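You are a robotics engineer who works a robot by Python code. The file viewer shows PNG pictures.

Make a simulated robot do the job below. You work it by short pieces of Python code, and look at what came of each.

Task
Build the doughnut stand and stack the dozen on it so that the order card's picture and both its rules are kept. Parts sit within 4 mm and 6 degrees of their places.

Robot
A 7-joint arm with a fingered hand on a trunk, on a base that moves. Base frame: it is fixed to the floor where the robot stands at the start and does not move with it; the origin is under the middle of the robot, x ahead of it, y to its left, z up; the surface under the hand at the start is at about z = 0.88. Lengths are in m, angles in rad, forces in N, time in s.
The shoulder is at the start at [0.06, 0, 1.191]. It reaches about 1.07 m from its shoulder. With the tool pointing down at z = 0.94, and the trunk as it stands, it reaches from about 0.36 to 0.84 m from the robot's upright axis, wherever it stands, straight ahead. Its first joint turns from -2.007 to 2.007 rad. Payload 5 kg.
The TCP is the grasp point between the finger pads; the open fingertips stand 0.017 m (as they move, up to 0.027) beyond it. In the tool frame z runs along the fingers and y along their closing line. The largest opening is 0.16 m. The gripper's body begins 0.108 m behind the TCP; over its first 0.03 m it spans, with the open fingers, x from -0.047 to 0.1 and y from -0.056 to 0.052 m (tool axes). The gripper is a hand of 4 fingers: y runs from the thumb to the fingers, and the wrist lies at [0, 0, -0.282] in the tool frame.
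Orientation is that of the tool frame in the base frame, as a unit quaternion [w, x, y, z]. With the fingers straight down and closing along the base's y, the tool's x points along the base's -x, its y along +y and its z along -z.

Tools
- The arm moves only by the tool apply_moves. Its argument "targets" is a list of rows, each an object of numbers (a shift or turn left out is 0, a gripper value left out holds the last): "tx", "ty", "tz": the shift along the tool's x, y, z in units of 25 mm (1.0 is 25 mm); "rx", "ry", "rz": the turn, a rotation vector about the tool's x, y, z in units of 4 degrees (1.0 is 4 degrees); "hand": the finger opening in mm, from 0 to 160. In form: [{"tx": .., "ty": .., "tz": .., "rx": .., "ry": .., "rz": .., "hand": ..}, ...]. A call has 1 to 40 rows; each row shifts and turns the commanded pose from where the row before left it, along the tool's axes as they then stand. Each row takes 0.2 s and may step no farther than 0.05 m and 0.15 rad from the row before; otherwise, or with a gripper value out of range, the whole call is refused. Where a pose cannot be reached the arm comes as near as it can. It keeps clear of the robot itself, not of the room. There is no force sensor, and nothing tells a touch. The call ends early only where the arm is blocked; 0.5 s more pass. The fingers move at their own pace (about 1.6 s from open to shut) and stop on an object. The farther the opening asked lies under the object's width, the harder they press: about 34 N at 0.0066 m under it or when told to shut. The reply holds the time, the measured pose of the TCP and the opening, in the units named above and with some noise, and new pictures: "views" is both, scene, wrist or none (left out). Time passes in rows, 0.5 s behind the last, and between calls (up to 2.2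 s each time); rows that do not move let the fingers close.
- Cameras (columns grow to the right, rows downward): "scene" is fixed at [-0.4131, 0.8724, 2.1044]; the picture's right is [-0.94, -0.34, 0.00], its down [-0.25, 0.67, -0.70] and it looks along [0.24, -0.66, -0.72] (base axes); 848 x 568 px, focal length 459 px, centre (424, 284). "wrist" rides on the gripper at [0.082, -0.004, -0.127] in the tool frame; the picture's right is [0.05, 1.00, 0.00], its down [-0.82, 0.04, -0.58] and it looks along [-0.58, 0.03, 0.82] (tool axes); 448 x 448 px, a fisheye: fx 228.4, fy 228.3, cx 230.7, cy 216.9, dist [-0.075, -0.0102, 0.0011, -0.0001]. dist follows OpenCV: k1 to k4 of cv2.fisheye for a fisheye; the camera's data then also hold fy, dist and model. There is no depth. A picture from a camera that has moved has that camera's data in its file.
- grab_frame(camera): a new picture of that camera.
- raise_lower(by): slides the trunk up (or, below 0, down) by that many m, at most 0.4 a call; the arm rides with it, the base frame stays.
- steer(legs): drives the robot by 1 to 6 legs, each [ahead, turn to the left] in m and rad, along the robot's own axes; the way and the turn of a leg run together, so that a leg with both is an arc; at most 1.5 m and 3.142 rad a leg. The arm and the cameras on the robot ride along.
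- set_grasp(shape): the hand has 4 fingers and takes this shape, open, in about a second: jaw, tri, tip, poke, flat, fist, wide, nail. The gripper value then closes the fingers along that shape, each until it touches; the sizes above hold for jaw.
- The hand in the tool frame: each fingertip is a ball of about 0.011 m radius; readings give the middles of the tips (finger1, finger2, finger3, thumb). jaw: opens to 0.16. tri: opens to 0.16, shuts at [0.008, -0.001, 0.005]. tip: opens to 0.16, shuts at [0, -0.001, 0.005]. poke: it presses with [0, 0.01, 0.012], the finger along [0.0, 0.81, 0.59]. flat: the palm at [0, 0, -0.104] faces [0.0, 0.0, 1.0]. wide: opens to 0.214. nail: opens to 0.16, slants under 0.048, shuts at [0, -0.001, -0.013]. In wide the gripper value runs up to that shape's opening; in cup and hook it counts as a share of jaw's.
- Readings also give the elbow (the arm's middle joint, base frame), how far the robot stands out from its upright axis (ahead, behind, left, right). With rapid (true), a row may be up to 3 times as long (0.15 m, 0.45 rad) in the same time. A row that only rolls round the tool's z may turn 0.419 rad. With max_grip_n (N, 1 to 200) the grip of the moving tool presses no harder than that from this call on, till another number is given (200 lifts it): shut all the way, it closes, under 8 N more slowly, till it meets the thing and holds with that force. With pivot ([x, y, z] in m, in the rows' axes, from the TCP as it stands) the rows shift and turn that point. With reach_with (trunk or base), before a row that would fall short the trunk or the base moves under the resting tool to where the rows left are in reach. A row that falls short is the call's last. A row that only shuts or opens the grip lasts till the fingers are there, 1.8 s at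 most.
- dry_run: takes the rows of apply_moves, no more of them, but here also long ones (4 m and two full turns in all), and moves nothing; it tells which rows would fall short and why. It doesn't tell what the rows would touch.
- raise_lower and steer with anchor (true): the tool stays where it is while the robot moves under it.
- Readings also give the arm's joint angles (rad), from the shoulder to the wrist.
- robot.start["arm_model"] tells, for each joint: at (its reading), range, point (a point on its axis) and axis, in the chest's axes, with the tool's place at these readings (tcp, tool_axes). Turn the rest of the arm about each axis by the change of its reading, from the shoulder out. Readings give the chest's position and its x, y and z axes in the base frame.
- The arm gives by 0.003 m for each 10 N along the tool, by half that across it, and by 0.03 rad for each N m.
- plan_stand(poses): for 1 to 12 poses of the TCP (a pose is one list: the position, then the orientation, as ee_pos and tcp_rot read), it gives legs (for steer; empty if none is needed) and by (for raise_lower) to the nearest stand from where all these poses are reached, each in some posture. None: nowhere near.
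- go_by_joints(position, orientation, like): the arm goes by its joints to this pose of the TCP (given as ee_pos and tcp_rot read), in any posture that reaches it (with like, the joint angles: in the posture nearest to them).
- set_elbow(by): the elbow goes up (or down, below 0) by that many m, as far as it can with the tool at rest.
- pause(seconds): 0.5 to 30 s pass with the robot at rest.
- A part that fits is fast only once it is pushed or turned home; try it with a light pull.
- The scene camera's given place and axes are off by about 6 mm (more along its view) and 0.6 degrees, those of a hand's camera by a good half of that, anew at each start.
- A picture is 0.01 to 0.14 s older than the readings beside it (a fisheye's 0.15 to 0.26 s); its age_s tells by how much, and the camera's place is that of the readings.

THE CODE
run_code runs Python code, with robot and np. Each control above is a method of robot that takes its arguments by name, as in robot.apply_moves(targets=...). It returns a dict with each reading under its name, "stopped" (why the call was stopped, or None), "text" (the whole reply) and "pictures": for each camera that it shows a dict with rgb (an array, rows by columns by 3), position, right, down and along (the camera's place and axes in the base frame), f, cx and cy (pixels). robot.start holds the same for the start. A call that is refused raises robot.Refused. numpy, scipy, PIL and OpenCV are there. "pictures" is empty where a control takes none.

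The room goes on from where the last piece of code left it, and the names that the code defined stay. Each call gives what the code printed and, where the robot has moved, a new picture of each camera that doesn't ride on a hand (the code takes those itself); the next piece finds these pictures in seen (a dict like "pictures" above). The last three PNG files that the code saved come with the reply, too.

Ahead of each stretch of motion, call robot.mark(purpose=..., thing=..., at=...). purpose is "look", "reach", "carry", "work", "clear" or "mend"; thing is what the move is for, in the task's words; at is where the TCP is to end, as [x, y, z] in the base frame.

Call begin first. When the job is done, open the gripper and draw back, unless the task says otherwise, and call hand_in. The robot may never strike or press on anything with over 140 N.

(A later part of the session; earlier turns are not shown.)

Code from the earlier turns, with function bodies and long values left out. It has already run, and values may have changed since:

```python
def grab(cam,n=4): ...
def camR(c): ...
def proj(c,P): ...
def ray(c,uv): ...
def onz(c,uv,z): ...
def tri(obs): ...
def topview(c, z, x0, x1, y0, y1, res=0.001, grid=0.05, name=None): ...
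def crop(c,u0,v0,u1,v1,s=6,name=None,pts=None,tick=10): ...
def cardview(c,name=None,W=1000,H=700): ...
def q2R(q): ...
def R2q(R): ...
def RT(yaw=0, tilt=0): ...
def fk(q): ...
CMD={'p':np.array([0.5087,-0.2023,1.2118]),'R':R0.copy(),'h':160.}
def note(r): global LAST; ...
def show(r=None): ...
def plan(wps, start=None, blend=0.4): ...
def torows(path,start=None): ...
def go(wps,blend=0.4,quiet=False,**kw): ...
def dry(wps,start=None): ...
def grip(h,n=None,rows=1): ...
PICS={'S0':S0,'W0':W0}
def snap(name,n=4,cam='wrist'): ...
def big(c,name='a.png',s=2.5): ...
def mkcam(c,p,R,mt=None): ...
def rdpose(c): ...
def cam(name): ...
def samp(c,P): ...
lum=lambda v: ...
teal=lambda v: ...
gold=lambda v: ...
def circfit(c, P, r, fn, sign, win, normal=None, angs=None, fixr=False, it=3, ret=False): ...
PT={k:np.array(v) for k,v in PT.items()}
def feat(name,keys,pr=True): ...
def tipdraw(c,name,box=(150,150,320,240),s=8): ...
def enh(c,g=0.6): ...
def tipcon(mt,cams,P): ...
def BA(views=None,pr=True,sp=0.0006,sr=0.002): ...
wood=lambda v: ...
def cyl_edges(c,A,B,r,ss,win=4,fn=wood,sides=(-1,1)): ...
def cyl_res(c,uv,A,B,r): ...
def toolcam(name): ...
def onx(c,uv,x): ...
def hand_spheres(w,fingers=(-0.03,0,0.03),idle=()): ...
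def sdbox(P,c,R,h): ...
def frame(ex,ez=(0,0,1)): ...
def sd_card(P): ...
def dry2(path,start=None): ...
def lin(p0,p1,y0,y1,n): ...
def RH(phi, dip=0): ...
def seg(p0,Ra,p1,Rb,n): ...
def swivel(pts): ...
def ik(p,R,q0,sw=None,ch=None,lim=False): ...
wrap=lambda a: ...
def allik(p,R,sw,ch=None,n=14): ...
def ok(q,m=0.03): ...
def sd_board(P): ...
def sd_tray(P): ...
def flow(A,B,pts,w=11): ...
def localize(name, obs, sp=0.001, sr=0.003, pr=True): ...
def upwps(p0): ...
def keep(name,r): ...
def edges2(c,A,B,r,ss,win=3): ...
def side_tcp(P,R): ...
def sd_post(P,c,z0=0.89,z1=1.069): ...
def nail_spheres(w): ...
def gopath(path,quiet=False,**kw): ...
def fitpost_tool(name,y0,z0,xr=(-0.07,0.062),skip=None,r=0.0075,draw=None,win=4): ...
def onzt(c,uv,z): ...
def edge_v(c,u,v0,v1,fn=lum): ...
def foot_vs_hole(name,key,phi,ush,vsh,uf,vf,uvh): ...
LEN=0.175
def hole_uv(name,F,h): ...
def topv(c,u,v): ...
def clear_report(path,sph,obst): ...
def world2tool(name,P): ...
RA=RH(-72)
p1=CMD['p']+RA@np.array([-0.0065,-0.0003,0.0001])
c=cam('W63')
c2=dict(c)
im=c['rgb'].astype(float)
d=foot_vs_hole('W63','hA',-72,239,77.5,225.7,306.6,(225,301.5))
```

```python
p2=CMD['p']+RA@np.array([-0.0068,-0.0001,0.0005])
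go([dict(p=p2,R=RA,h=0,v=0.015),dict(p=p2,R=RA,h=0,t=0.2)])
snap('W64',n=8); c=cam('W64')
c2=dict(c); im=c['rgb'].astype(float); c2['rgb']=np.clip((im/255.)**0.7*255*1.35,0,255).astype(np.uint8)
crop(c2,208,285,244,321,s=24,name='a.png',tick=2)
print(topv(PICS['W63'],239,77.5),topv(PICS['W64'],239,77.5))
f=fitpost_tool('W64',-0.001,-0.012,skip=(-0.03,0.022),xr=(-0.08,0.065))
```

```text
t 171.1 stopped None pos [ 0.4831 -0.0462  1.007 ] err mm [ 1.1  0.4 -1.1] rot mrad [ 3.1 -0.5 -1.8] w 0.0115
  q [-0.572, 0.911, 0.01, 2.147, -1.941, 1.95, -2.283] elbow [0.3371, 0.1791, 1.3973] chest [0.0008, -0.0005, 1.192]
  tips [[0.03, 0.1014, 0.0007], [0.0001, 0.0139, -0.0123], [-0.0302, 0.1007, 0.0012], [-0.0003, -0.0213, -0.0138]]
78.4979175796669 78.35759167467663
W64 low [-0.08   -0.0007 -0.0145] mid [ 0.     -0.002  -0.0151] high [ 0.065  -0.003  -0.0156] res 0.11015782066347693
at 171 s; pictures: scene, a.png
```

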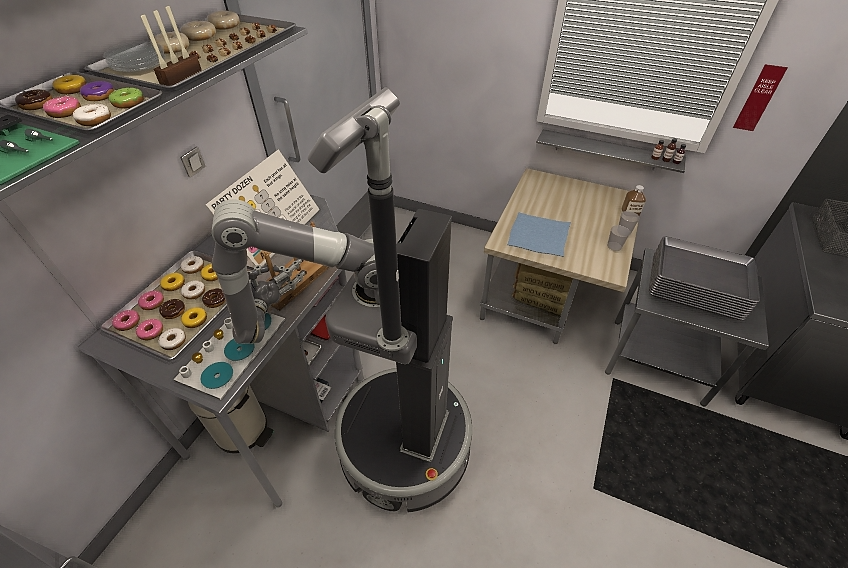

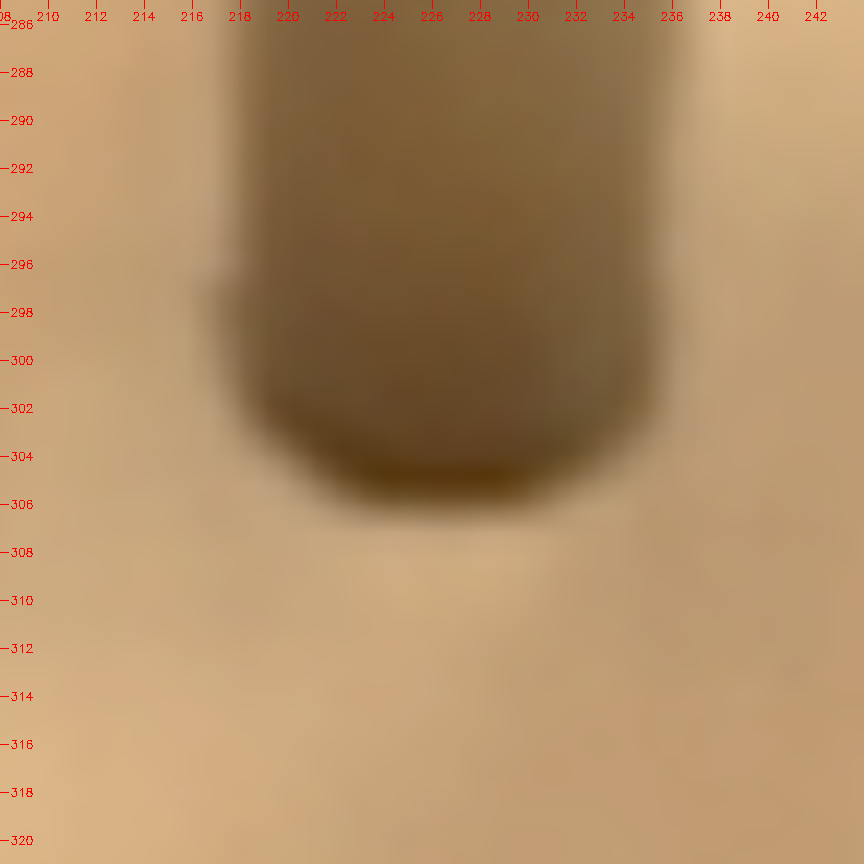

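```python
p3=CMD['p'].copy(); p3[2]=0.9865
go([dict(p=p3,R=RA,h=0,v=0.03),dict(p=p3,R=RA,h=0,t=0.2)])
snap('W65',n=4); c=cam('W65')
print(topv(PICS['W64'],239,77.5),topv(PICS['W65'],239,77.5))
f=fitpost_tool('W65',-0.001,-0.012,skip=(-0.03,0.022),xr=(-0.06,0.065))
big(PICS['W65'],'a.png',2)
```

```text
t 172.6 stopped None pos [ 0.4814 -0.0468  0.9882] err mm [-0.6 -0.2  1.7] rot mrad [ 5.7 -4.2  0.2] w 0.0115
  q [-0.571, 0.967, 0.012, 2.119, -1.937, 1.941, -2.248] elbow [0.3462, 0.1826, 1.3807] chest [0.0006, -0.0004, 1.1921]
  tips [[0.03, 0.1014, 0.0007], [0.0001, 0.0139, -0.0123], [-0.0302, 0.1007, 0.0012], [-0.0003, -0.0213, -0.0138]]
78.35759167467663 78.41841121002103
W65 low [-0.06   -0.0011 -0.0155] mid [ 0.     -0.002  -0.0156] high [ 0.065  -0.003  -0.0158] res 0.10035842646067261
at 173 s; pictures: scene, a.png
```

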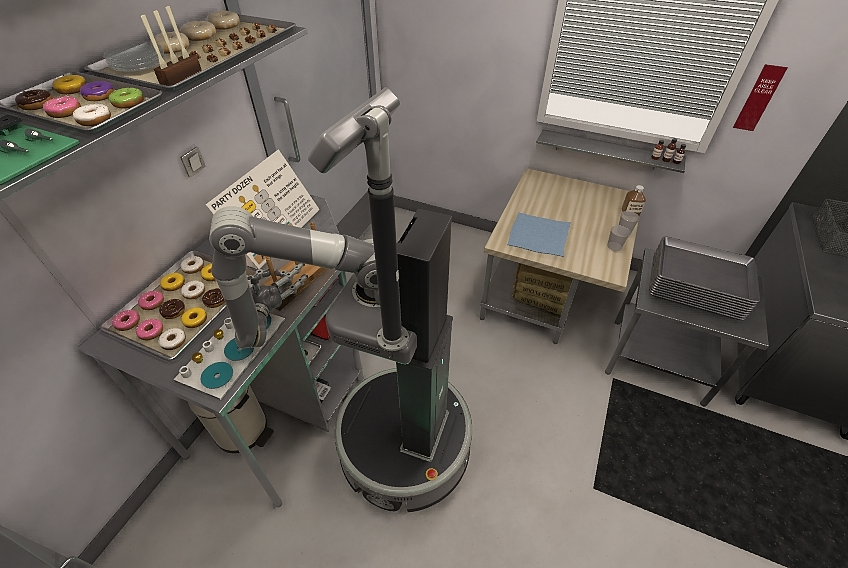

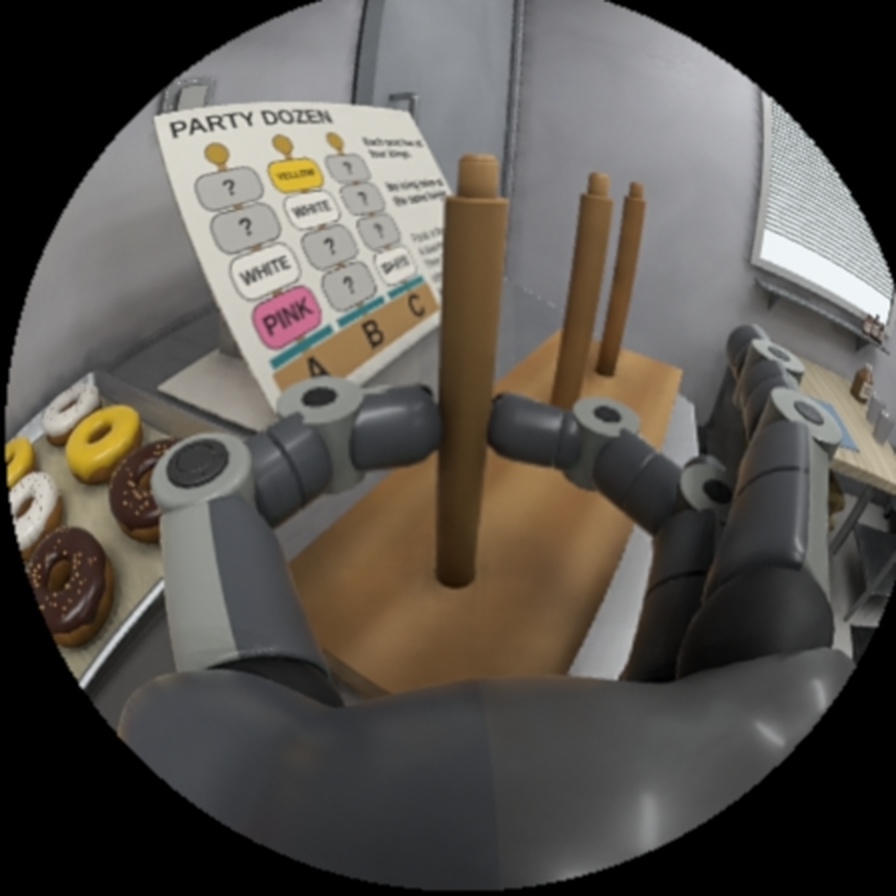

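```python
print(RT(0)); print(RT(-103))
res=[]
for n in PICS:
    if not n.startswith('W'): continue
    try: c=cam(n)
    except Exception as e: continue
    for k in ['s1','s2','s3']:
        d=PT[k]-np.array(c['position']); uv=proj(c,PT[k])
        if np.dot(d,c['along'])>0 and 30<uv[0]<420 and 20<uv[1]<335:
            res.append((round(np.degrees(np.arcsin(-d[2]/np.linalg.norm(d)))),round(np.linalg.norm(d),3),n,k,np.round(uv)))
res.sort(key=lambda r:r[0])
for r_ in res[:40]: print(r_)
print(hand_spheres(0.095)[:40])
```

```text
[[-1.  0.  0.]
 [ 0.  1.  0.]
 [ 0.  0. -1.]]
[[ 0.225   0.9744  0.    ]
 [ 0.9744 -0.225   0.    ]
 [ 0.      0.     -1.    ]]
(12, np.float64(0.715), 'W34', 's3', array([149., 130.]))
(14, np.float64(0.719), 'W33', 's3', array([148., 135.]))
(15, np.float64(0.723), 'W31', 's3', array([150., 142.]))
(15, np.float64(0.724), 'W32', 's3', array([149., 141.]))
(15, np.float64(0.609), 'W34', 's2', array([153., 138.]))
(16, np.float64(0.613), 'W33', 's2', array([153., 143.]))
(17, np.float64(0.485), 'W50', 's3', array([357., 334.]))
(17, np.float64(0.485), 'W51', 's3', array([357., 334.]))
(18, np.float64(0.619), 'W31', 's2', array([154., 152.]))
(18, np.float64(0.619), 'W32', 's2', array([153., 151.]))
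(18, np.float64(0.505), 'W34', 's1', array([165., 149.]))
(18, np.float64(0.487), 'W52', 's3', array([356., 330.]))
(19, np.float64(0.509), 'W33', 's1', array([164., 155.]))
(21, np.float64(0.498), 'W49', 's3', array([353., 321.]))
(22, np.float64(0.516), 'W31', 's1', array([166., 165.]))
(22, np.float64(0.517), 'W32', 's1', array([165., 164.]))
(22, np.float64(0.382), 'W50', 's2', array([349., 319.]))
(22, np.float64(0.381), 'W51', 's2', array([349., 319.]))
(23, np.float64(0.384), 'W52', 's2', array([347., 314.]))
(26, np.float64(0.391), 'W8', 's1', array([252., 328.]))
(26, np.float64(0.397), 'W49', 's2', array([345., 303.]))
(27, np.float64(0.759), 'W35', 's3', array([210.,  85.]))
(27, np.float64(0.372), 'W36', 's1', array([392., 237.]))
(28, np.float64(0.351), 'W37', 's1', array([408., 256.]))
(28, np.float64(0.352), 'W38', 's1', array([408., 256.]))
(30, np.float64(0.36), 'W39', 's1', array([402., 264.]))
(30, np.float64(0.36), 'W40', 's1', array([402., 264.]))
(30, np.float64(0.282), 'W50', 's1', array([326., 295.]))
(30, np.float64(0.282), 'W51', 's1', array([326., 295.]))
(32, np.float64(0.664), 'W35', 's2', array([212., 101.]))
(32, np.float64(0.286), 'W52', 's1', array([324., 289.]))
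(33, np.float64(0.255), 'W48', 's2', array([36., 51.]))
(33, np.float64(0.309), 'W58', 's1', array([351., 238.]))
(36, np.float64(0.302), 'W49', 's1', array([321., 274.]))
(36, np.float64(0.28), 'W59', 's1', array([368., 268.]))
(36, np.float64(0.28), 'W60', 's1', array([368., 268.]))
(37, np.float64(0.277), 'W36', 's2', array([366., 271.]))
(38, np.float64(0.573), 'W35', 's1', array([219., 124.]))
(39, np.float64(0.29), 'W61', 's1', array([363., 276.]))
(40, np.float64(0.258), 'W37', 's2', array([383., 299.]))
[[-0.03    0.0585  0.006   0.011 ]
 [-0.03    0.0599  0.002   0.011 ]
 [-0.03    0.0613 -0.002   0.011 ]
 [-0.03    0.0627 -0.006   0.011 ]
 [-0.03    0.0641 -0.01    0.011 ]
 [-0.03    0.0655 -0.014   0.011 ]
 [-0.03    0.0655 -0.014   0.011 ]
 [-0.03    0.0664 -0.0212  0.0112]
 [-0.03    0.0674 -0.0284  0.0114]
 [-0.03    0.0684 -0.0356  0.0116]
 [-0.03    0.0694 -0.0428  0.0118]
 [-0.03    0.0704 -0.05    0.012 ]
 [-0.03    0.0704 -0.05    0.012 ]
 [-0.03    0.0643 -0.061   0.0124]
 [-0.03    0.0582 -0.072   0.0128]
 [-0.03    0.0521 -0.083   0.0132]
 [-0.03    0.0461 -0.094   0.0136]
 [-0.03    0.04   -0.105   0.014 ]
 [ 0.      0.0585  0.006   0.011 ]
 [ 0.      0.0599  0.002   0.011 ]
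 [ 0.      0.0613 -0.002   0.011 ]
 [ 0.      0.0627 -0.006   0.011 ]
 [ 0.      0.0641 -0.01    0.011 ]
 [ 0.      0.0655 -0.014   0.011 ]
 [ 0.      0.0655 -0.014   0.011 ]
 [ 0.      0.0664 -0.0212  0.0112]
 [ 0.      0.0674 -0.0284  0.0114]
 [ 0.      0.0684 -0.0356  0.0116]
 [ 0.      0.0694 -0.0428  0.0118]
 [ 0.      0.0704 -0.05    0.012 ]
 [ 0.      0.0704 -0.05    0.012 ]
 [ 0.      0.0643 -0.061   0.0124]
 [ 0.      0.0582 -0.072   0.0128]
 [ 0.      0.0521 -0.083   0.0132]
 [ 0.      0.0461 -0.094   0.0136]
 [ 0.      0.04   -0.105   0.014 ]
 [ 0.03    0.0585  0.006   0.011 ]
 [ 0.03    0.0599  0.002   0.011 ]
 [ 0.03    0.0613 -0.002   0.011 ]
 [ 0.03    0.0627 -0.006   0.011 ]]
at 173 s; pictures: none, as the robot has not moved
```

```python
def brighten(c,g=0.7,k=1.2):
    c2=dict(c); im=c['rgb'].astype(float); c2['rgb']=np.clip((im/255.)**g*255*k,0,255).astype(np.uint8); return c2
a=np.linspace(0,2*np.pi,36,endpoint=False)
def ring(c,P,r,z=None,n=36):
    P=np.array(P,float).copy()
    if z is not None: P[2]=z
    return [proj(c,P+[r*np.cos(t),r*np.sin(t),0]) for t in np.linspace(0,2*np.pi,n,endpoint=False)]
c=cam('W8'); crop(brighten(c),200,295,310,360,s=9,name='a.png')
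c=cam('W58'); crop(brighten(c),255,245,365,350,s=9,name='b.png')
c=cam('W32'); crop(brighten(c),125,125,205,190,s=12,name='c.png')
```

```text
at 173 s; pictures: a.png, b.png, c.png
```

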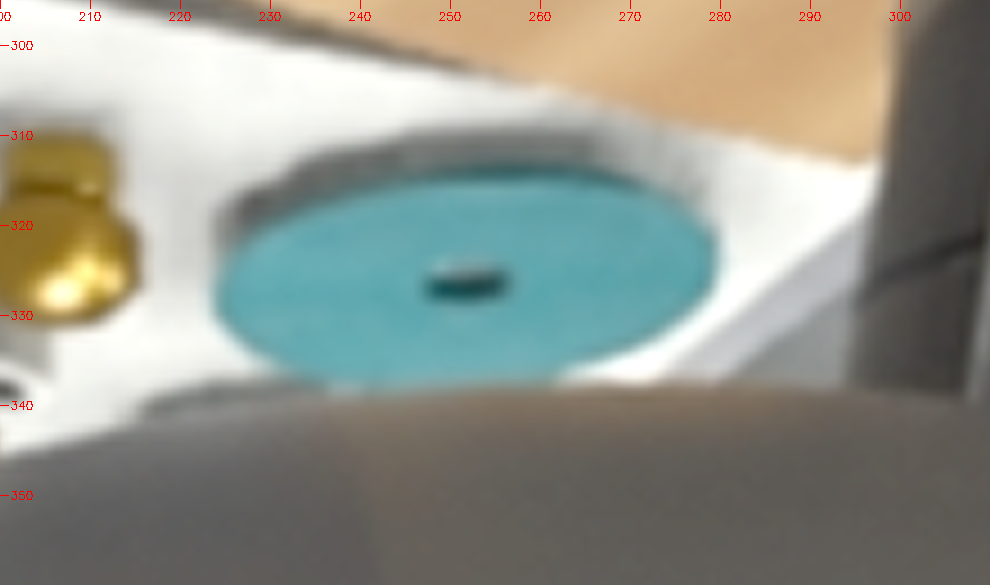

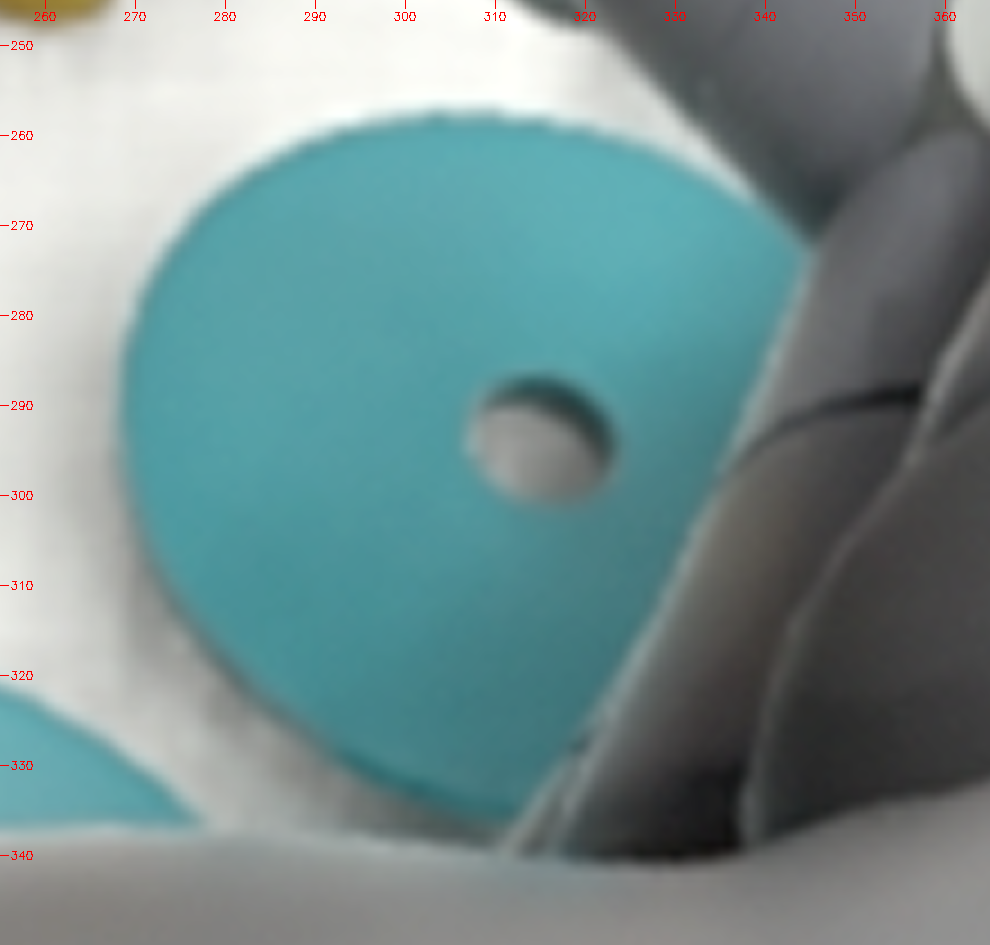

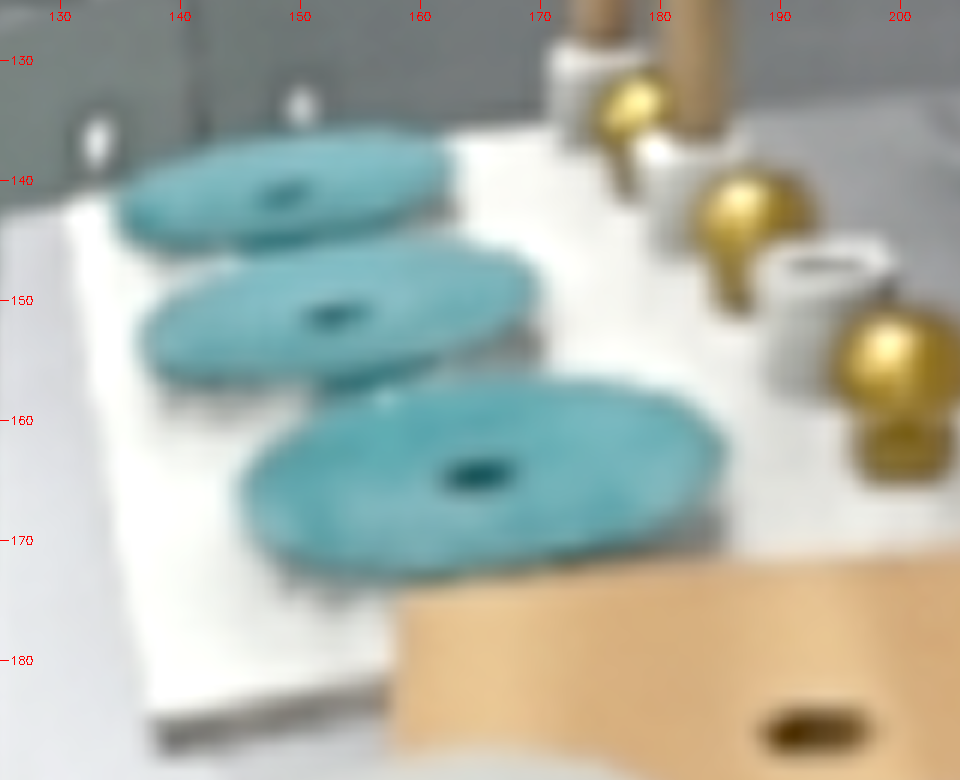

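```python
CUPS=[np.array([0.548,0.160]),np.array([0.5516,0.2643]),np.array([0.555,0.370])]
def sd_cyl(W,c,r,z0,z1):
    d=np.stack([np.linalg.norm(W[:,:2]-np.array(c)[:2],axis=1)-r,np.maximum(z0-W[:,2],W[:,2]-z1)],1)
    return np.linalg.norm(np.maximum(d,0),axis=1)+np.minimum(d.max(1),0)
def clr(p,R,S,obst):
    W=p+S[:,:3]@R.T
    return {k:float(np.min(f(W)-S[:,3])) for k,f in obst.items()}
def mat_obst(sau=('s1','s2','s3'),kn=('k1','k2','k3')):
    o={}
    for k in kn: o[k]=(lambda W,k=k: np.linalg.norm(W-PT[k],axis=1)-0.015)
    for i,cc in enumerate(CUPS): o['cup%d'%(i+1)]=(lambda W,cc=cc: sd_cyl(W,cc,0.0138,0.88,0.916))
    for k in sau: o[k]=(lambda W,k=k: sd_cyl(W,PT[k],0.048,0.88,0.8995))
    o['board']=sd_board
    for k in 'ABC': o['p'+k]=(lambda W,k=k: sd_post(W,PT['h'+k][:2]))
    return o
S=hand_spheres(0.106)
for k,others in [('s1',('s2','s3')),('s2',('s3',)),('s3',())]:
    print(k)
    for yaw in range(-130,61,10):
        d=clr(np.array([PT[k][0],PT[k][1],0.9045]),RT(yaw),S,mat_obst(others))
        m=min(d,key=d.get); print('  ',yaw,m,round(d[m]*1000,1),end=';')
    print()
print(S[54:80])
```

```text
s1
   -130 k1 -13.6;   -120 k1 -16.2;   -110 k1 -5.9;   -100 k1 -11.0;   -90 cup1 -8.0;   -80 k1 -15.2;   -70 k1 -14.9;   -60 k1 -3.8;   -50 cup1 -4.0;   -40 s2 -8.2;   -30 s2 -12.0;   -20 s2 -12.0;   -10 s2 -12.0;   0 s2 -10.3;   10 s2 -9.8;   20 s2 -12.0;   30 s2 -12.0;   40 s2 -12.0;   50 s2 -6.2;   60 k1 2.3;
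s2
   -130 k2 -4.3;   -120 k2 -2.9;   -110 k2 3.2;   -100 cup2 0.0;   -90 cup2 0.1;   -80 k2 -4.7;   -70 k2 -1.6;   -60 s3 4.6;   -50 s3 -6.4;   -40 s3 -12.0;   -30 s3 -12.0;   -20 s3 -12.0;   -10 s3 -12.0;   0 s3 -12.0;   10 s3 -12.0;   20 s3 -12.0;   30 s3 -12.0;   40 s3 -12.0;   50 s3 -3.0;   60 k2 7.4;
s3
   -130 k3 -2.5;   -120 k3 2.6;   -110 k3 3.8;   -100 cup3 -1.5;   -90 k3 -0.7;   -80 k3 -2.0;   -70 k3 4.4;   -60 cup3 2.3;   -50 cup3 -1.8;   -40 cup3 2.8;   -30 cup3 13.0;   -20 cup3 24.5;   -10 cup3 36.6;   0 cup3 48.9;   10 cup2 51.7;   20 cup2 40.3;   30 cup2 30.7;   40 cup2 24.0;   50 k3 14.7;   60 k3 5.0;
[[ 0.     -0.066   0.0045  0.012 ]
 [ 0.     -0.067   0.001   0.0122]
 [ 0.     -0.068  -0.0025  0.0124]
 [ 0.     -0.069  -0.0061  0.0126]
 [ 0.     -0.0701 -0.0096  0.0128]
 [ 0.     -0.0711 -0.0131  0.013 ]
 [ 0.     -0.0711 -0.0131  0.013 ]
 [ 0.     -0.0716 -0.0203  0.0136]
 [ 0.     -0.072  -0.0275  0.0142]
 [ 0.     -0.0725 -0.0346  0.0148]
 [ 0.     -0.073  -0.0418  0.0154]
 [ 0.     -0.0735 -0.049   0.016 ]
 [ 0.     -0.0735 -0.049   0.016 ]
 [ 0.     -0.0668 -0.0612  0.0164]
 [ 0.     -0.0601 -0.0734  0.0168]
 [ 0.     -0.0534 -0.0856  0.0172]
 [ 0.     -0.0467 -0.0978  0.0176]
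 [ 0.     -0.04   -0.11    0.018 ]
 [-0.035  -0.044  -0.12    0.012 ]
 [-0.035   0.     -0.12    0.012 ]
 [-0.035   0.04   -0.12    0.012 ]
 [ 0.     -0.044  -0.12    0.012 ]
 [ 0.      0.     -0.12    0.012 ]
 [ 0.      0.04   -0.12    0.012 ]
 [ 0.04   -0.044  -0.12    0.012 ]
 [ 0.04    0.     -0.12    0.012 ]]
at 173 s; pictures: none, as the robot has not moved
```

```python
for k,others in [('s3',('s1','s2')),('s2',('s1',)),('s2',('s1','s3')),('s1',()),('s1',('s2','s3'))]:
    print(k,others)
    for yaw in range(-70,151,5):
        d=clr(np.array([PT[k][0],PT[k][1],0.9045]),RT(yaw),S,mat_obst(others))
        m=min(d,key=d.get)
        if d[m]>0: print('  ',yaw,m,round(d[m]*1000,1),end=';')
    print()
am=robot.start['arm_model']
print(am)
```

```text
s3 ('s1', 's2')
   -70 k3 4.4;   -65 cup3 6.8;   -60 cup3 2.3;   -40 cup3 2.8;   -35 s2 5.3;   -30 s2 0.2;   30 s2 3.4;   35 s2 8.8;   40 s2 14.3;   45 s2 20.1;   50 k3 14.7;   55 k3 9.5;   60 k3 5.0;   65 k3 1.6;   80 k3 1.4;   85 k3 4.7;   90 cup3 8.8;   95 cup3 4.6;   100 cup3 1.5;   105 cup3 0.1;   110 cup3 0.6;   115 cup3 2.9;   120 s2 4.6;
s2 ('s1',)
   -65 k2 2.8;   -60 cup2 4.7;   -55 cup2 1.0;   -40 cup2 1.9;   -35 cup2 6.0;   -30 s1 8.1;   -25 s1 3.0;   30 s1 0.4;   35 s1 5.3;   40 s1 10.5;   45 s1 16.1;   50 cup1 18.2;   55 k2 12.7;   60 k2 7.4;   65 k2 2.9;   90 k2 2.9;   95 cup2 7.0;   100 cup2 3.4;   105 cup2 1.2;   110 cup2 0.9;   115 cup2 2.5;   120 cup2 5.6;   125 s1 7.4;   130 s1 1.8;
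s2 ('s1', 's3')
   -65 k2 2.8;   -60 s3 4.6;   55 s3 2.5;   60 k2 7.4;   65 k2 2.9;   90 k2 2.9;   95 cup2 7.0;   100 cup2 3.4;   105 cup2 1.2;   110 cup2 0.9;   115 cup2 2.5;   120 cup2 5.6;   125 s1 7.4;   130 s1 1.8;
s1 ()
   -55 cup1 0.9;   -25 cup1 3.5;   -20 board 5.9;   -15 board 5.4;   -10 board 5.5;   -5 board 6.1;   0 board 7.2;   5 board 8.8;   10 board 10.9;   15 board 13.6;   20 board 16.7;   25 board 20.3;   30 board 24.3;   35 board 28.7;   40 k1 26.2;   45 k1 20.3;   50 k1 14.2;   55 k1 8.2;   60 k1 2.3;   100 k1 0.7;   130 cup1 2.1;   135 board 4.4;   140 board 3.8;   145 board 3.7;   150 board 4.2;
s1 ('s2', 's3')
   -55 cup1 0.9;   60 k1 2.3;   100 k1 0.7;   130 cup1 2.1;   135 board 4.4;   140 board 3.8;   145 board 3.7;   150 board 4.2;
{'at': [0.59655, 0.17122, 0.19635, 1.68738, -0.48223, 1.52996, -2.4117], 'range': [[-1.95477, 1.95477], [-0.31416, 2.70526], [-2.56563, 2.56563], [0.03491, 2.56563], [-2.86234, 2.86234], [-2.86234, 2.86234], [-3.00197, 3.00197]], 'point': [[0.06, 0.0, -0.0999], [0.06, 0.0, 0.0001], [0.0763, -0.0111, 0.1144], [0.1504, -0.0521, 0.3747], [0.2717, -0.1039, 0.3773], [0.5086, -0.2023, 0.3023], [0.5086, -0.2023, 0.2323]], 'axis': [[0.0, 0.0, -1.0], [0.5618, 0.8273, 0.0], [0.1409, -0.0957, 0.9854], [0.3921, 0.9193, 0.0332], [0.8865, -0.3679, -0.2806], [0.6455, 0.5773, -0.5001], [0.0001, 0.0, -1.0]], 'slides': [False, False, False, False, False, False, False], 'tcp': [0.5087, -0.2023, 0.0206], 'tool_axes': [[-1.0, 0.0001, -0.0001], [0.0001, 1.0, 0.0], [0.0001, 0.0, -1.0]]}
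at 173 s; pictures: none, as the robot has not moved
```

```python
print(np.round(RT(108,-90)-RA,3))
pc=CMD['p'].copy()
R3=RT(45)
hov=np.array([PT['s3'][0],PT['s3'][1],0.94])
wps=[dict(p=pc-0.055*RA[:,2]+[0,0,0.02],R=RT(106,-84),h=150,v=0.15),
     dict(p=np.array([0.462,0.14,1.015]),R=RT(85,-52),h=120,v=0.2,w=0.7),
     dict(p=np.array([0.461,0.31,0.985]),R=RT(52,-10),h=108,v=0.2,w=0.7),
     dict(p=hov,R=R3,h=108,v=0.12),dict(p=hov,R=R3,h=108,t=0.4)]
st=dict(CMD); st['h']=160
path=plan(wps,start=st)
ob=mat_obst(); ob['card']=sd_card
def minrep(path,sph,ob):
    best={}
    for i,(p,R,h) in enumerate(path):
        d=clr(p,R,sph(h/1000.),ob)
        for k,v in d.items():
            if k not in best or v<best[k][0]: best[k]=(v,i)
    print(len(path),'rows;',{k:(round(v*1000),i) for k,(v,i) in sorted(best.items(),key=lambda kv:kv[1][0])[:7]})
minrep(path,hand_spheres,ob)
print(dry(wps))
```

```text
[[ 0. -0.  0.]
 [-0.  0. -0.]
 [ 0.  0. -0.]]
20 rows; {'s3': (27, 17), 'k3': (29, 17), 'cup2': (32, 17), 'board': (36, 0), 's2': (36, 17), 's1': (44, 0), 'k1': (53, 0)}
every row is in reach
fingertips at the last pose, as now bent (base frame): [[0.368, 0.393, 0.94], [0.451, 0.353, 0.953], [0.411, 0.435, 0.94], [0.476, 0.328, 0.955]]
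at 173 s; pictures: scene
```

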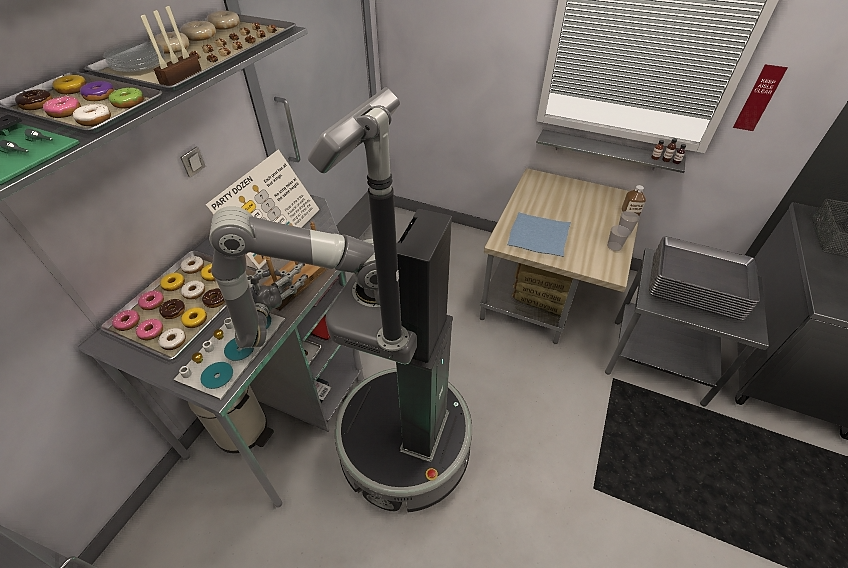

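```python
robot.mark(purpose='clear',thing='post in hole A',at=CMD['p'].tolist())
r=robot.set_grasp(shape='jaw'); note(r); show(r); CMD['h']=160
snap('W66'); big(PICS['W66'],'b.png',2)
robot.mark(purpose='reach',thing='saucer',at=[float(PT['s3'][0]),float(PT['s3'][1]),0.9045])
go(wps)
snap('W67',n=6); big(PICS['W67'],'a.png',2)
```

```text
t 173.5 stopped None pos [ 0.483  -0.0473  0.9869] err mm [ 1.  -0.7  0.4] rot mrad [ 4.3 -1.3 -2.9] w 0.1597
  q [-0.571, 0.969, 0.012, 2.119, -1.937, 1.939, -2.248] elbow [0.3478, 0.1867, 1.3743] chest [0.0008, -0.0005, 1.192]
  tips [[0.0304, 0.0909, 0.0065], [-0.0003, 0.0838, 0.0078], [-0.0298, 0.0913, 0.0064], [0.0003, -0.0899, 0.0042]]
t 177.8 stopped None pos [0.46   0.3429 0.9399] err mm [-1.1  0.2 -0.1] rot mrad [ 2.6 -1.1  3.1] w 0.1075
  q [-0.209, 0.663, 0.63, 1.868, -0.778, 0.915, -1.471] elbow [0.314, 0.0772, 1.476] chest [-0.0012, -0.0007, 1.1905]
  tips [[0.0297, 0.0648, 0.0057], [0.0003, 0.0652, 0.0058], [-0.0302, 0.0641, 0.0057], [-0.0004, -0.0669, 0.0036]]
at 178 s; pictures: scene, b.png, a.png
```

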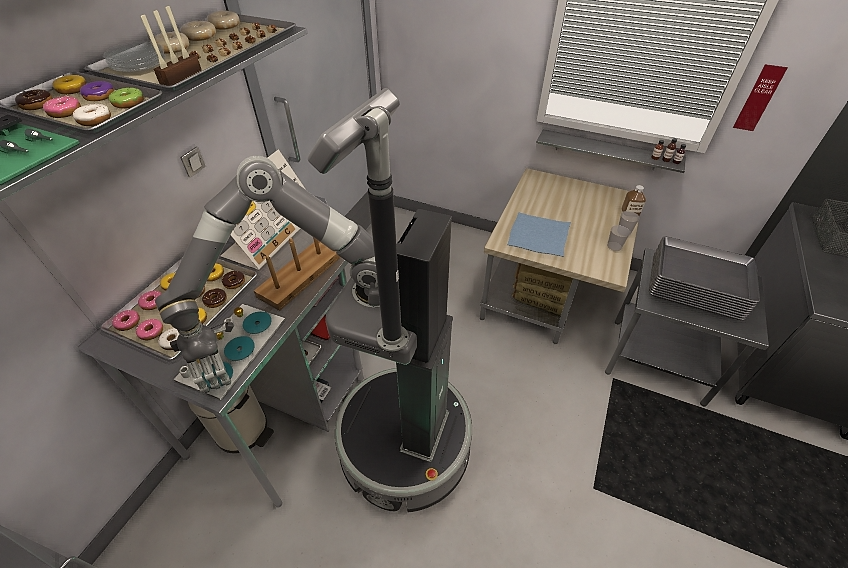

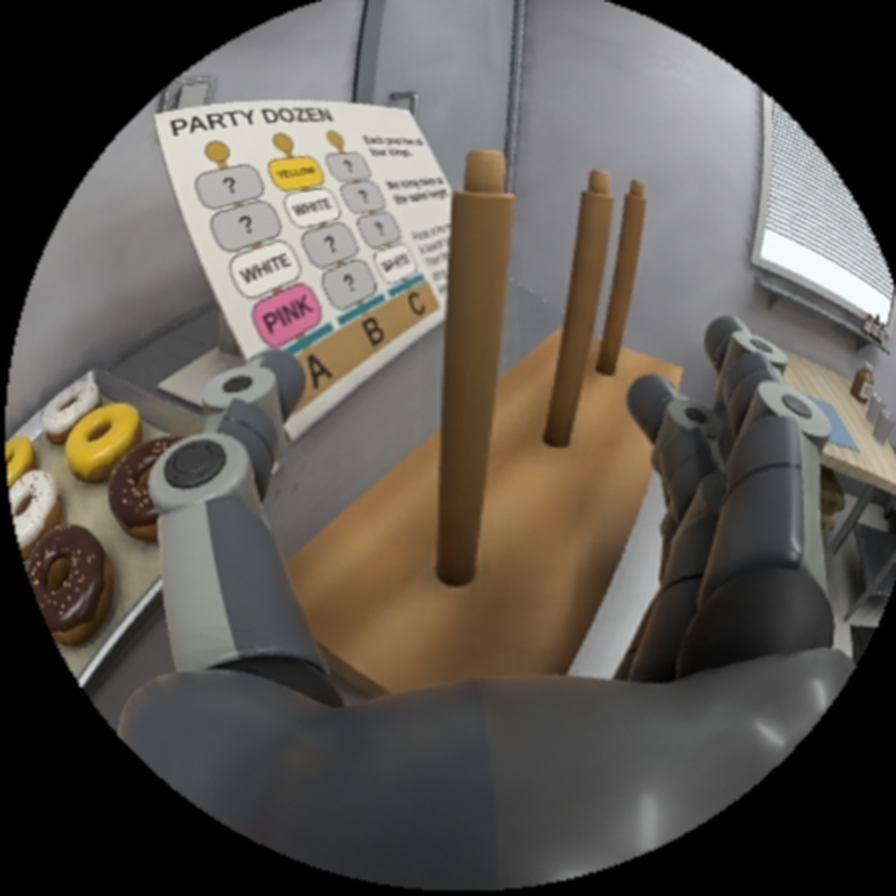

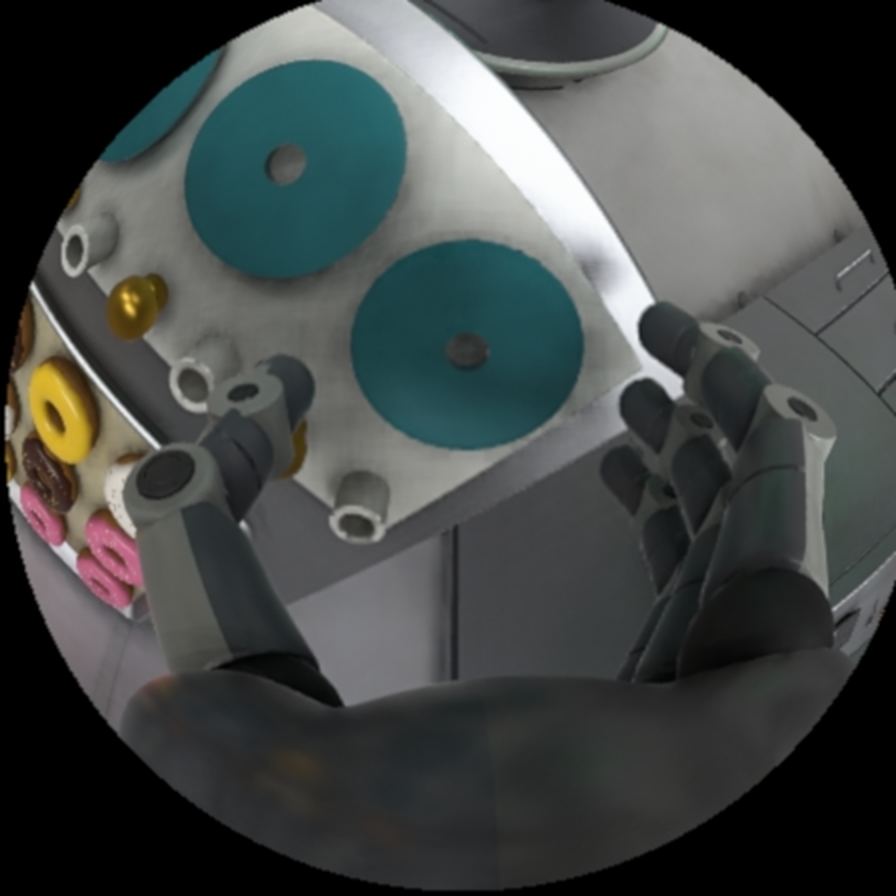

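```python
snap('S67',n=12,cam='scene')
cs=PICS['S67']
crop(brighten(cs,0.6,1.3),245,225,350,320,s=10,name='b.png')
c=cam('W67')
for k in ['s3','s2']:
    out=circfit(c,PT[k],0.0477,teal,-1,0.006,ret=True)
    print(k,out[:3])
    out=circfit(c,PT[k],0.0477,teal,-1,0.006,fixr=True)
    print(k,'fixr',out[:3])
    out=circfit(c,PT[k],0.009,teal,1,0.004)
    print(k,'hole',out[:3])
crop(brighten(c),165,110,335,280,s=6,name='a.png',pts=ring(c,PT['s3'],0.0477)+ring(c,PT['s3'],0.009,n=12))
```

```text
s3 (array([0.4615, 0.344 , 0.899 ]), np.float64(0.04794398327308245), np.float64(6.800856538372382e-05))
s3 fixr (array([0.4615, 0.344 , 0.899 ]), 0.0477, np.float64(0.00024039797953263886))
s3 hole (array([0.4603, 0.3427, 0.899 ]), np.float64(0.008509375491430117), np.float64(0.0001850282731601649))
s2 (array([0.4579, 0.2336, 0.8989]), np.float64(0.0481112457861908), np.float64(7.59758155076326e-05))
s2 fixr (array([0.4579, 0.2336, 0.8989]), 0.0477, np.float64(0.0004246460255312619))
s2 hole (array([0.4568, 0.2345, 0.8989]), np.float64(0.008815395457140312), np.float64(7.382139947116964e-05))
at 178 s; pictures: b.png, a.png
```

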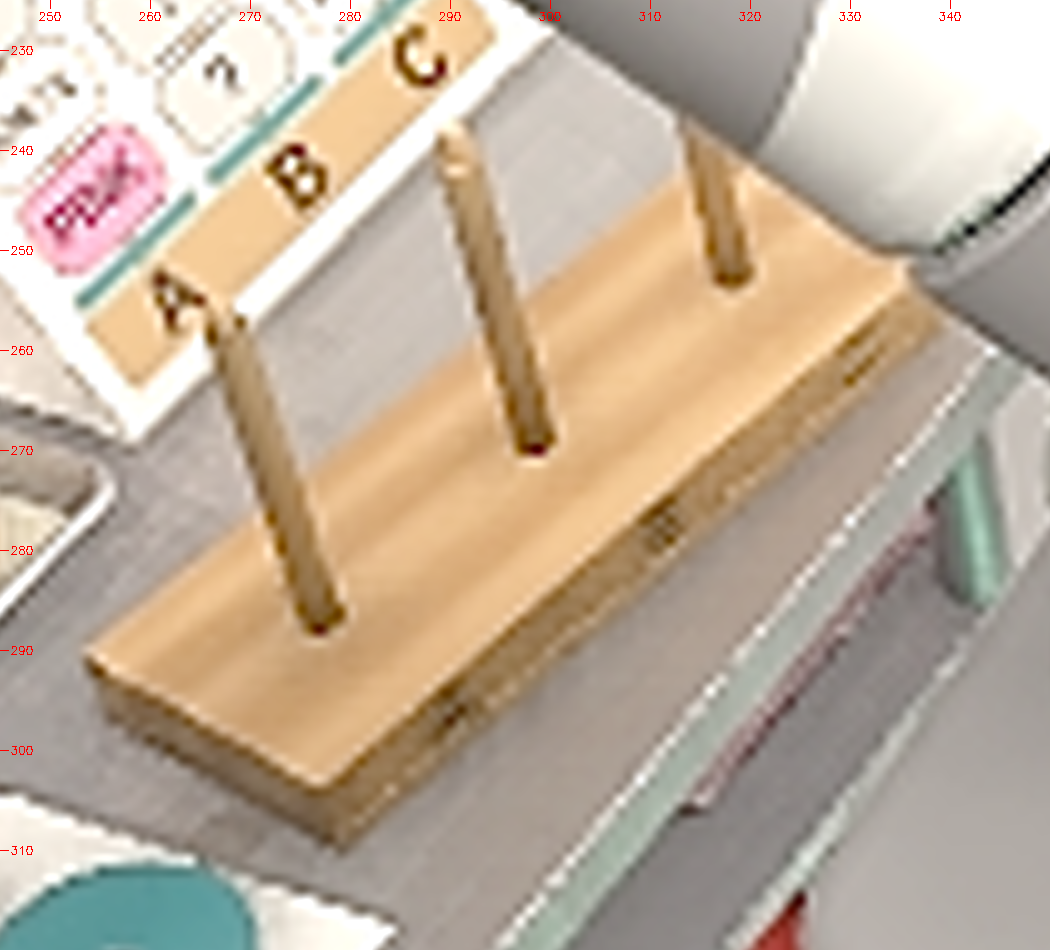

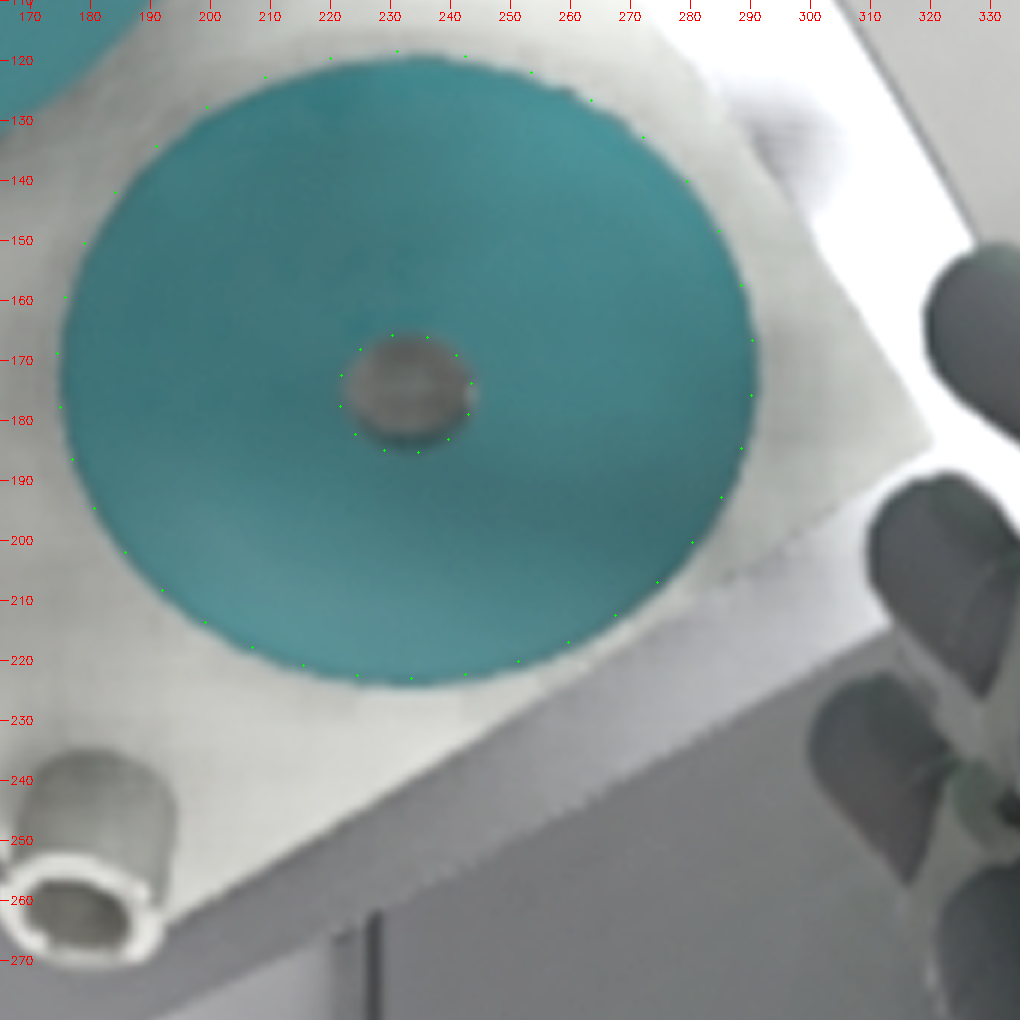

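```python
pg=np.array([0.4620,0.3436,0.9075])
go([dict(p=pg,R=R3,h=104,v=0.06),dict(p=pg,R=R3,h=104,t=0.4)])
snap('W68',n=6); c=cam('W68')
def disc_tool(name,c0,r=0.048,fn=None,sign=-1,win=0.005,angs=None,pr=True):
    # fit a circle of known radius in the tool frame; height from apparent size
    ct=toolcam(name); P=np.array(c0,float); fn=fn or teal
    for it in range(4):
        Q,rr,e=circfit(ct,P,r,fn,sign,win,angs=angs)[:3]
        o=np.array(ct['position']); P=o+(Q-o)*r/rr
    if pr: print(name,'disc in tool',np.round(P*1000,1),'r',round(rr,4),'e',round(e,5))
    return P
for n,z in (('W67',0.041),('W68',0.008)):
    P=disc_tool(n,[0,0,z]); print('  world z',PICS[n]['read']['ee_pos'][2]-P[2])
big(PICS['W68'],'a.png',2)
```

```text
t 179.5 stopped None pos [0.4601 0.3442 0.9077] err mm [-1.9  0.6  0.2] rot mrad [ 2.6 -1.1  3.1] w 0.1037
  q [-0.239, 0.723, 0.593, 1.864, -0.805, 0.853, -1.421] elbow [0.3284, 0.0869, 1.455] chest [-0.0012, -0.0008, 1.1905]
  tips [[0.0304, 0.0631, 0.0064], [-0.0006, 0.0633, 0.0062], [-0.0306, 0.0622, 0.0069], [0.0, -0.0634, 0.0039]]
W67 disc in tool [-1.9 -0.4 41.2] r 0.048 e 8e-05
  world z 0.8987318758814065
W68 disc in tool [-1.  -1.4  8.9] r 0.048 e 0.00011
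  world z 0.8987982629001681
at 180 s; pictures: scene, a.png
```

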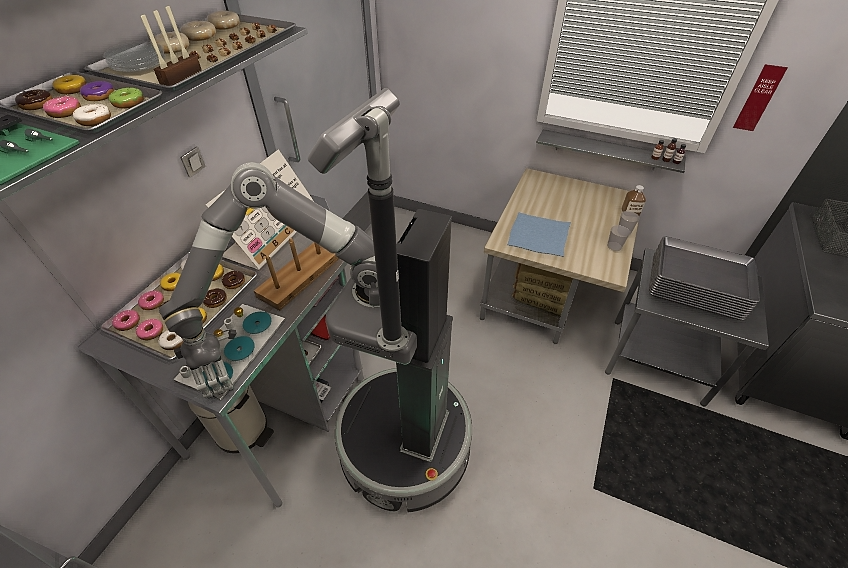

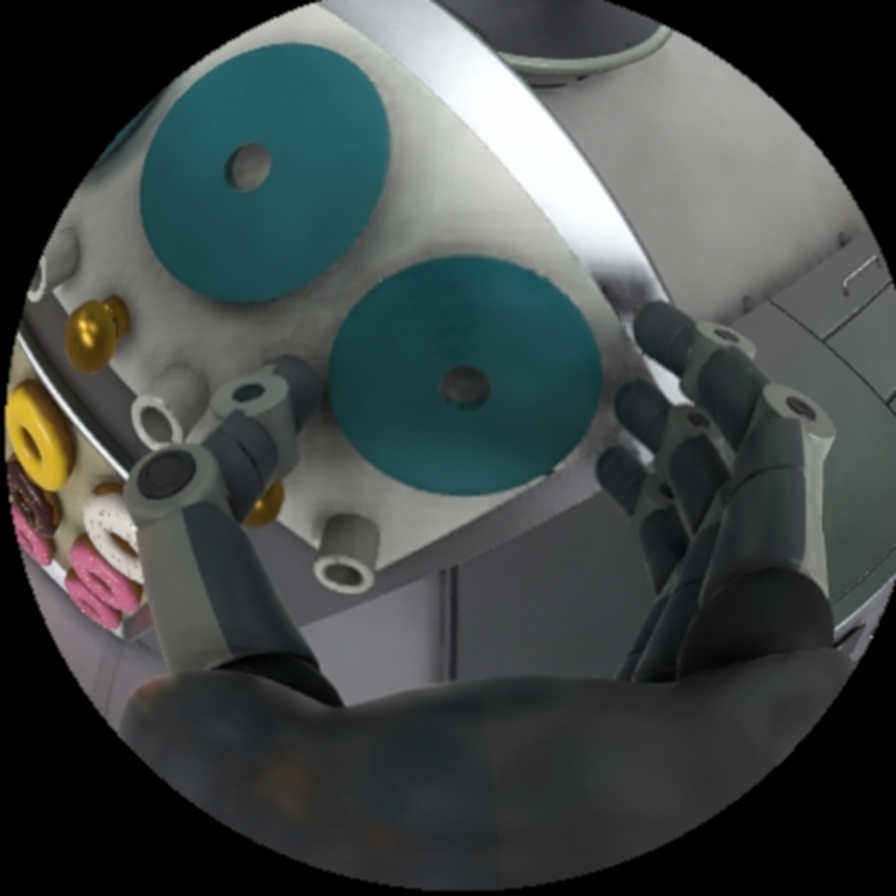

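```python
pg=CMD['p']+R3@np.array([-0.0005,-0.001,0.0045])
go([dict(p=pg,R=R3,h=100,v=0.02),dict(p=pg,R=R3,h=100,t=0.4)])
snap('W69',n=6)
P=disc_tool('W69',[0,0,0.005]); print('  world z',PICS['W69']['read']['ee_pos'][2]-P[2])
crop(brighten(PICS['W69']),120,115,370,275,s=4,name='a.png')
```

```text
t 181.1 stopped None pos [0.4619 0.3447 0.9067] err mm [-1.2  1.5  3.7] rot mrad [7.4 3.1 3.1] w 0.0994
  q [-0.232, 0.728, 0.597, 1.862, -0.801, 0.85, -1.428] elbow [0.3324, 0.0879, 1.4593] chest [-0.0017, -0.0011, 1.1905]
  tips [[0.0297, 0.0598, 0.0056], [0.0002, 0.0611, 0.0058], [-0.0304, 0.0604, 0.0064], [0.0001, -0.063, 0.0042]]
W69 disc in tool [-0.3 -0.5  8.3] r 0.048 e 0.00018
  world z 0.8983707680342281
at 181 s; pictures: scene, a.png
```

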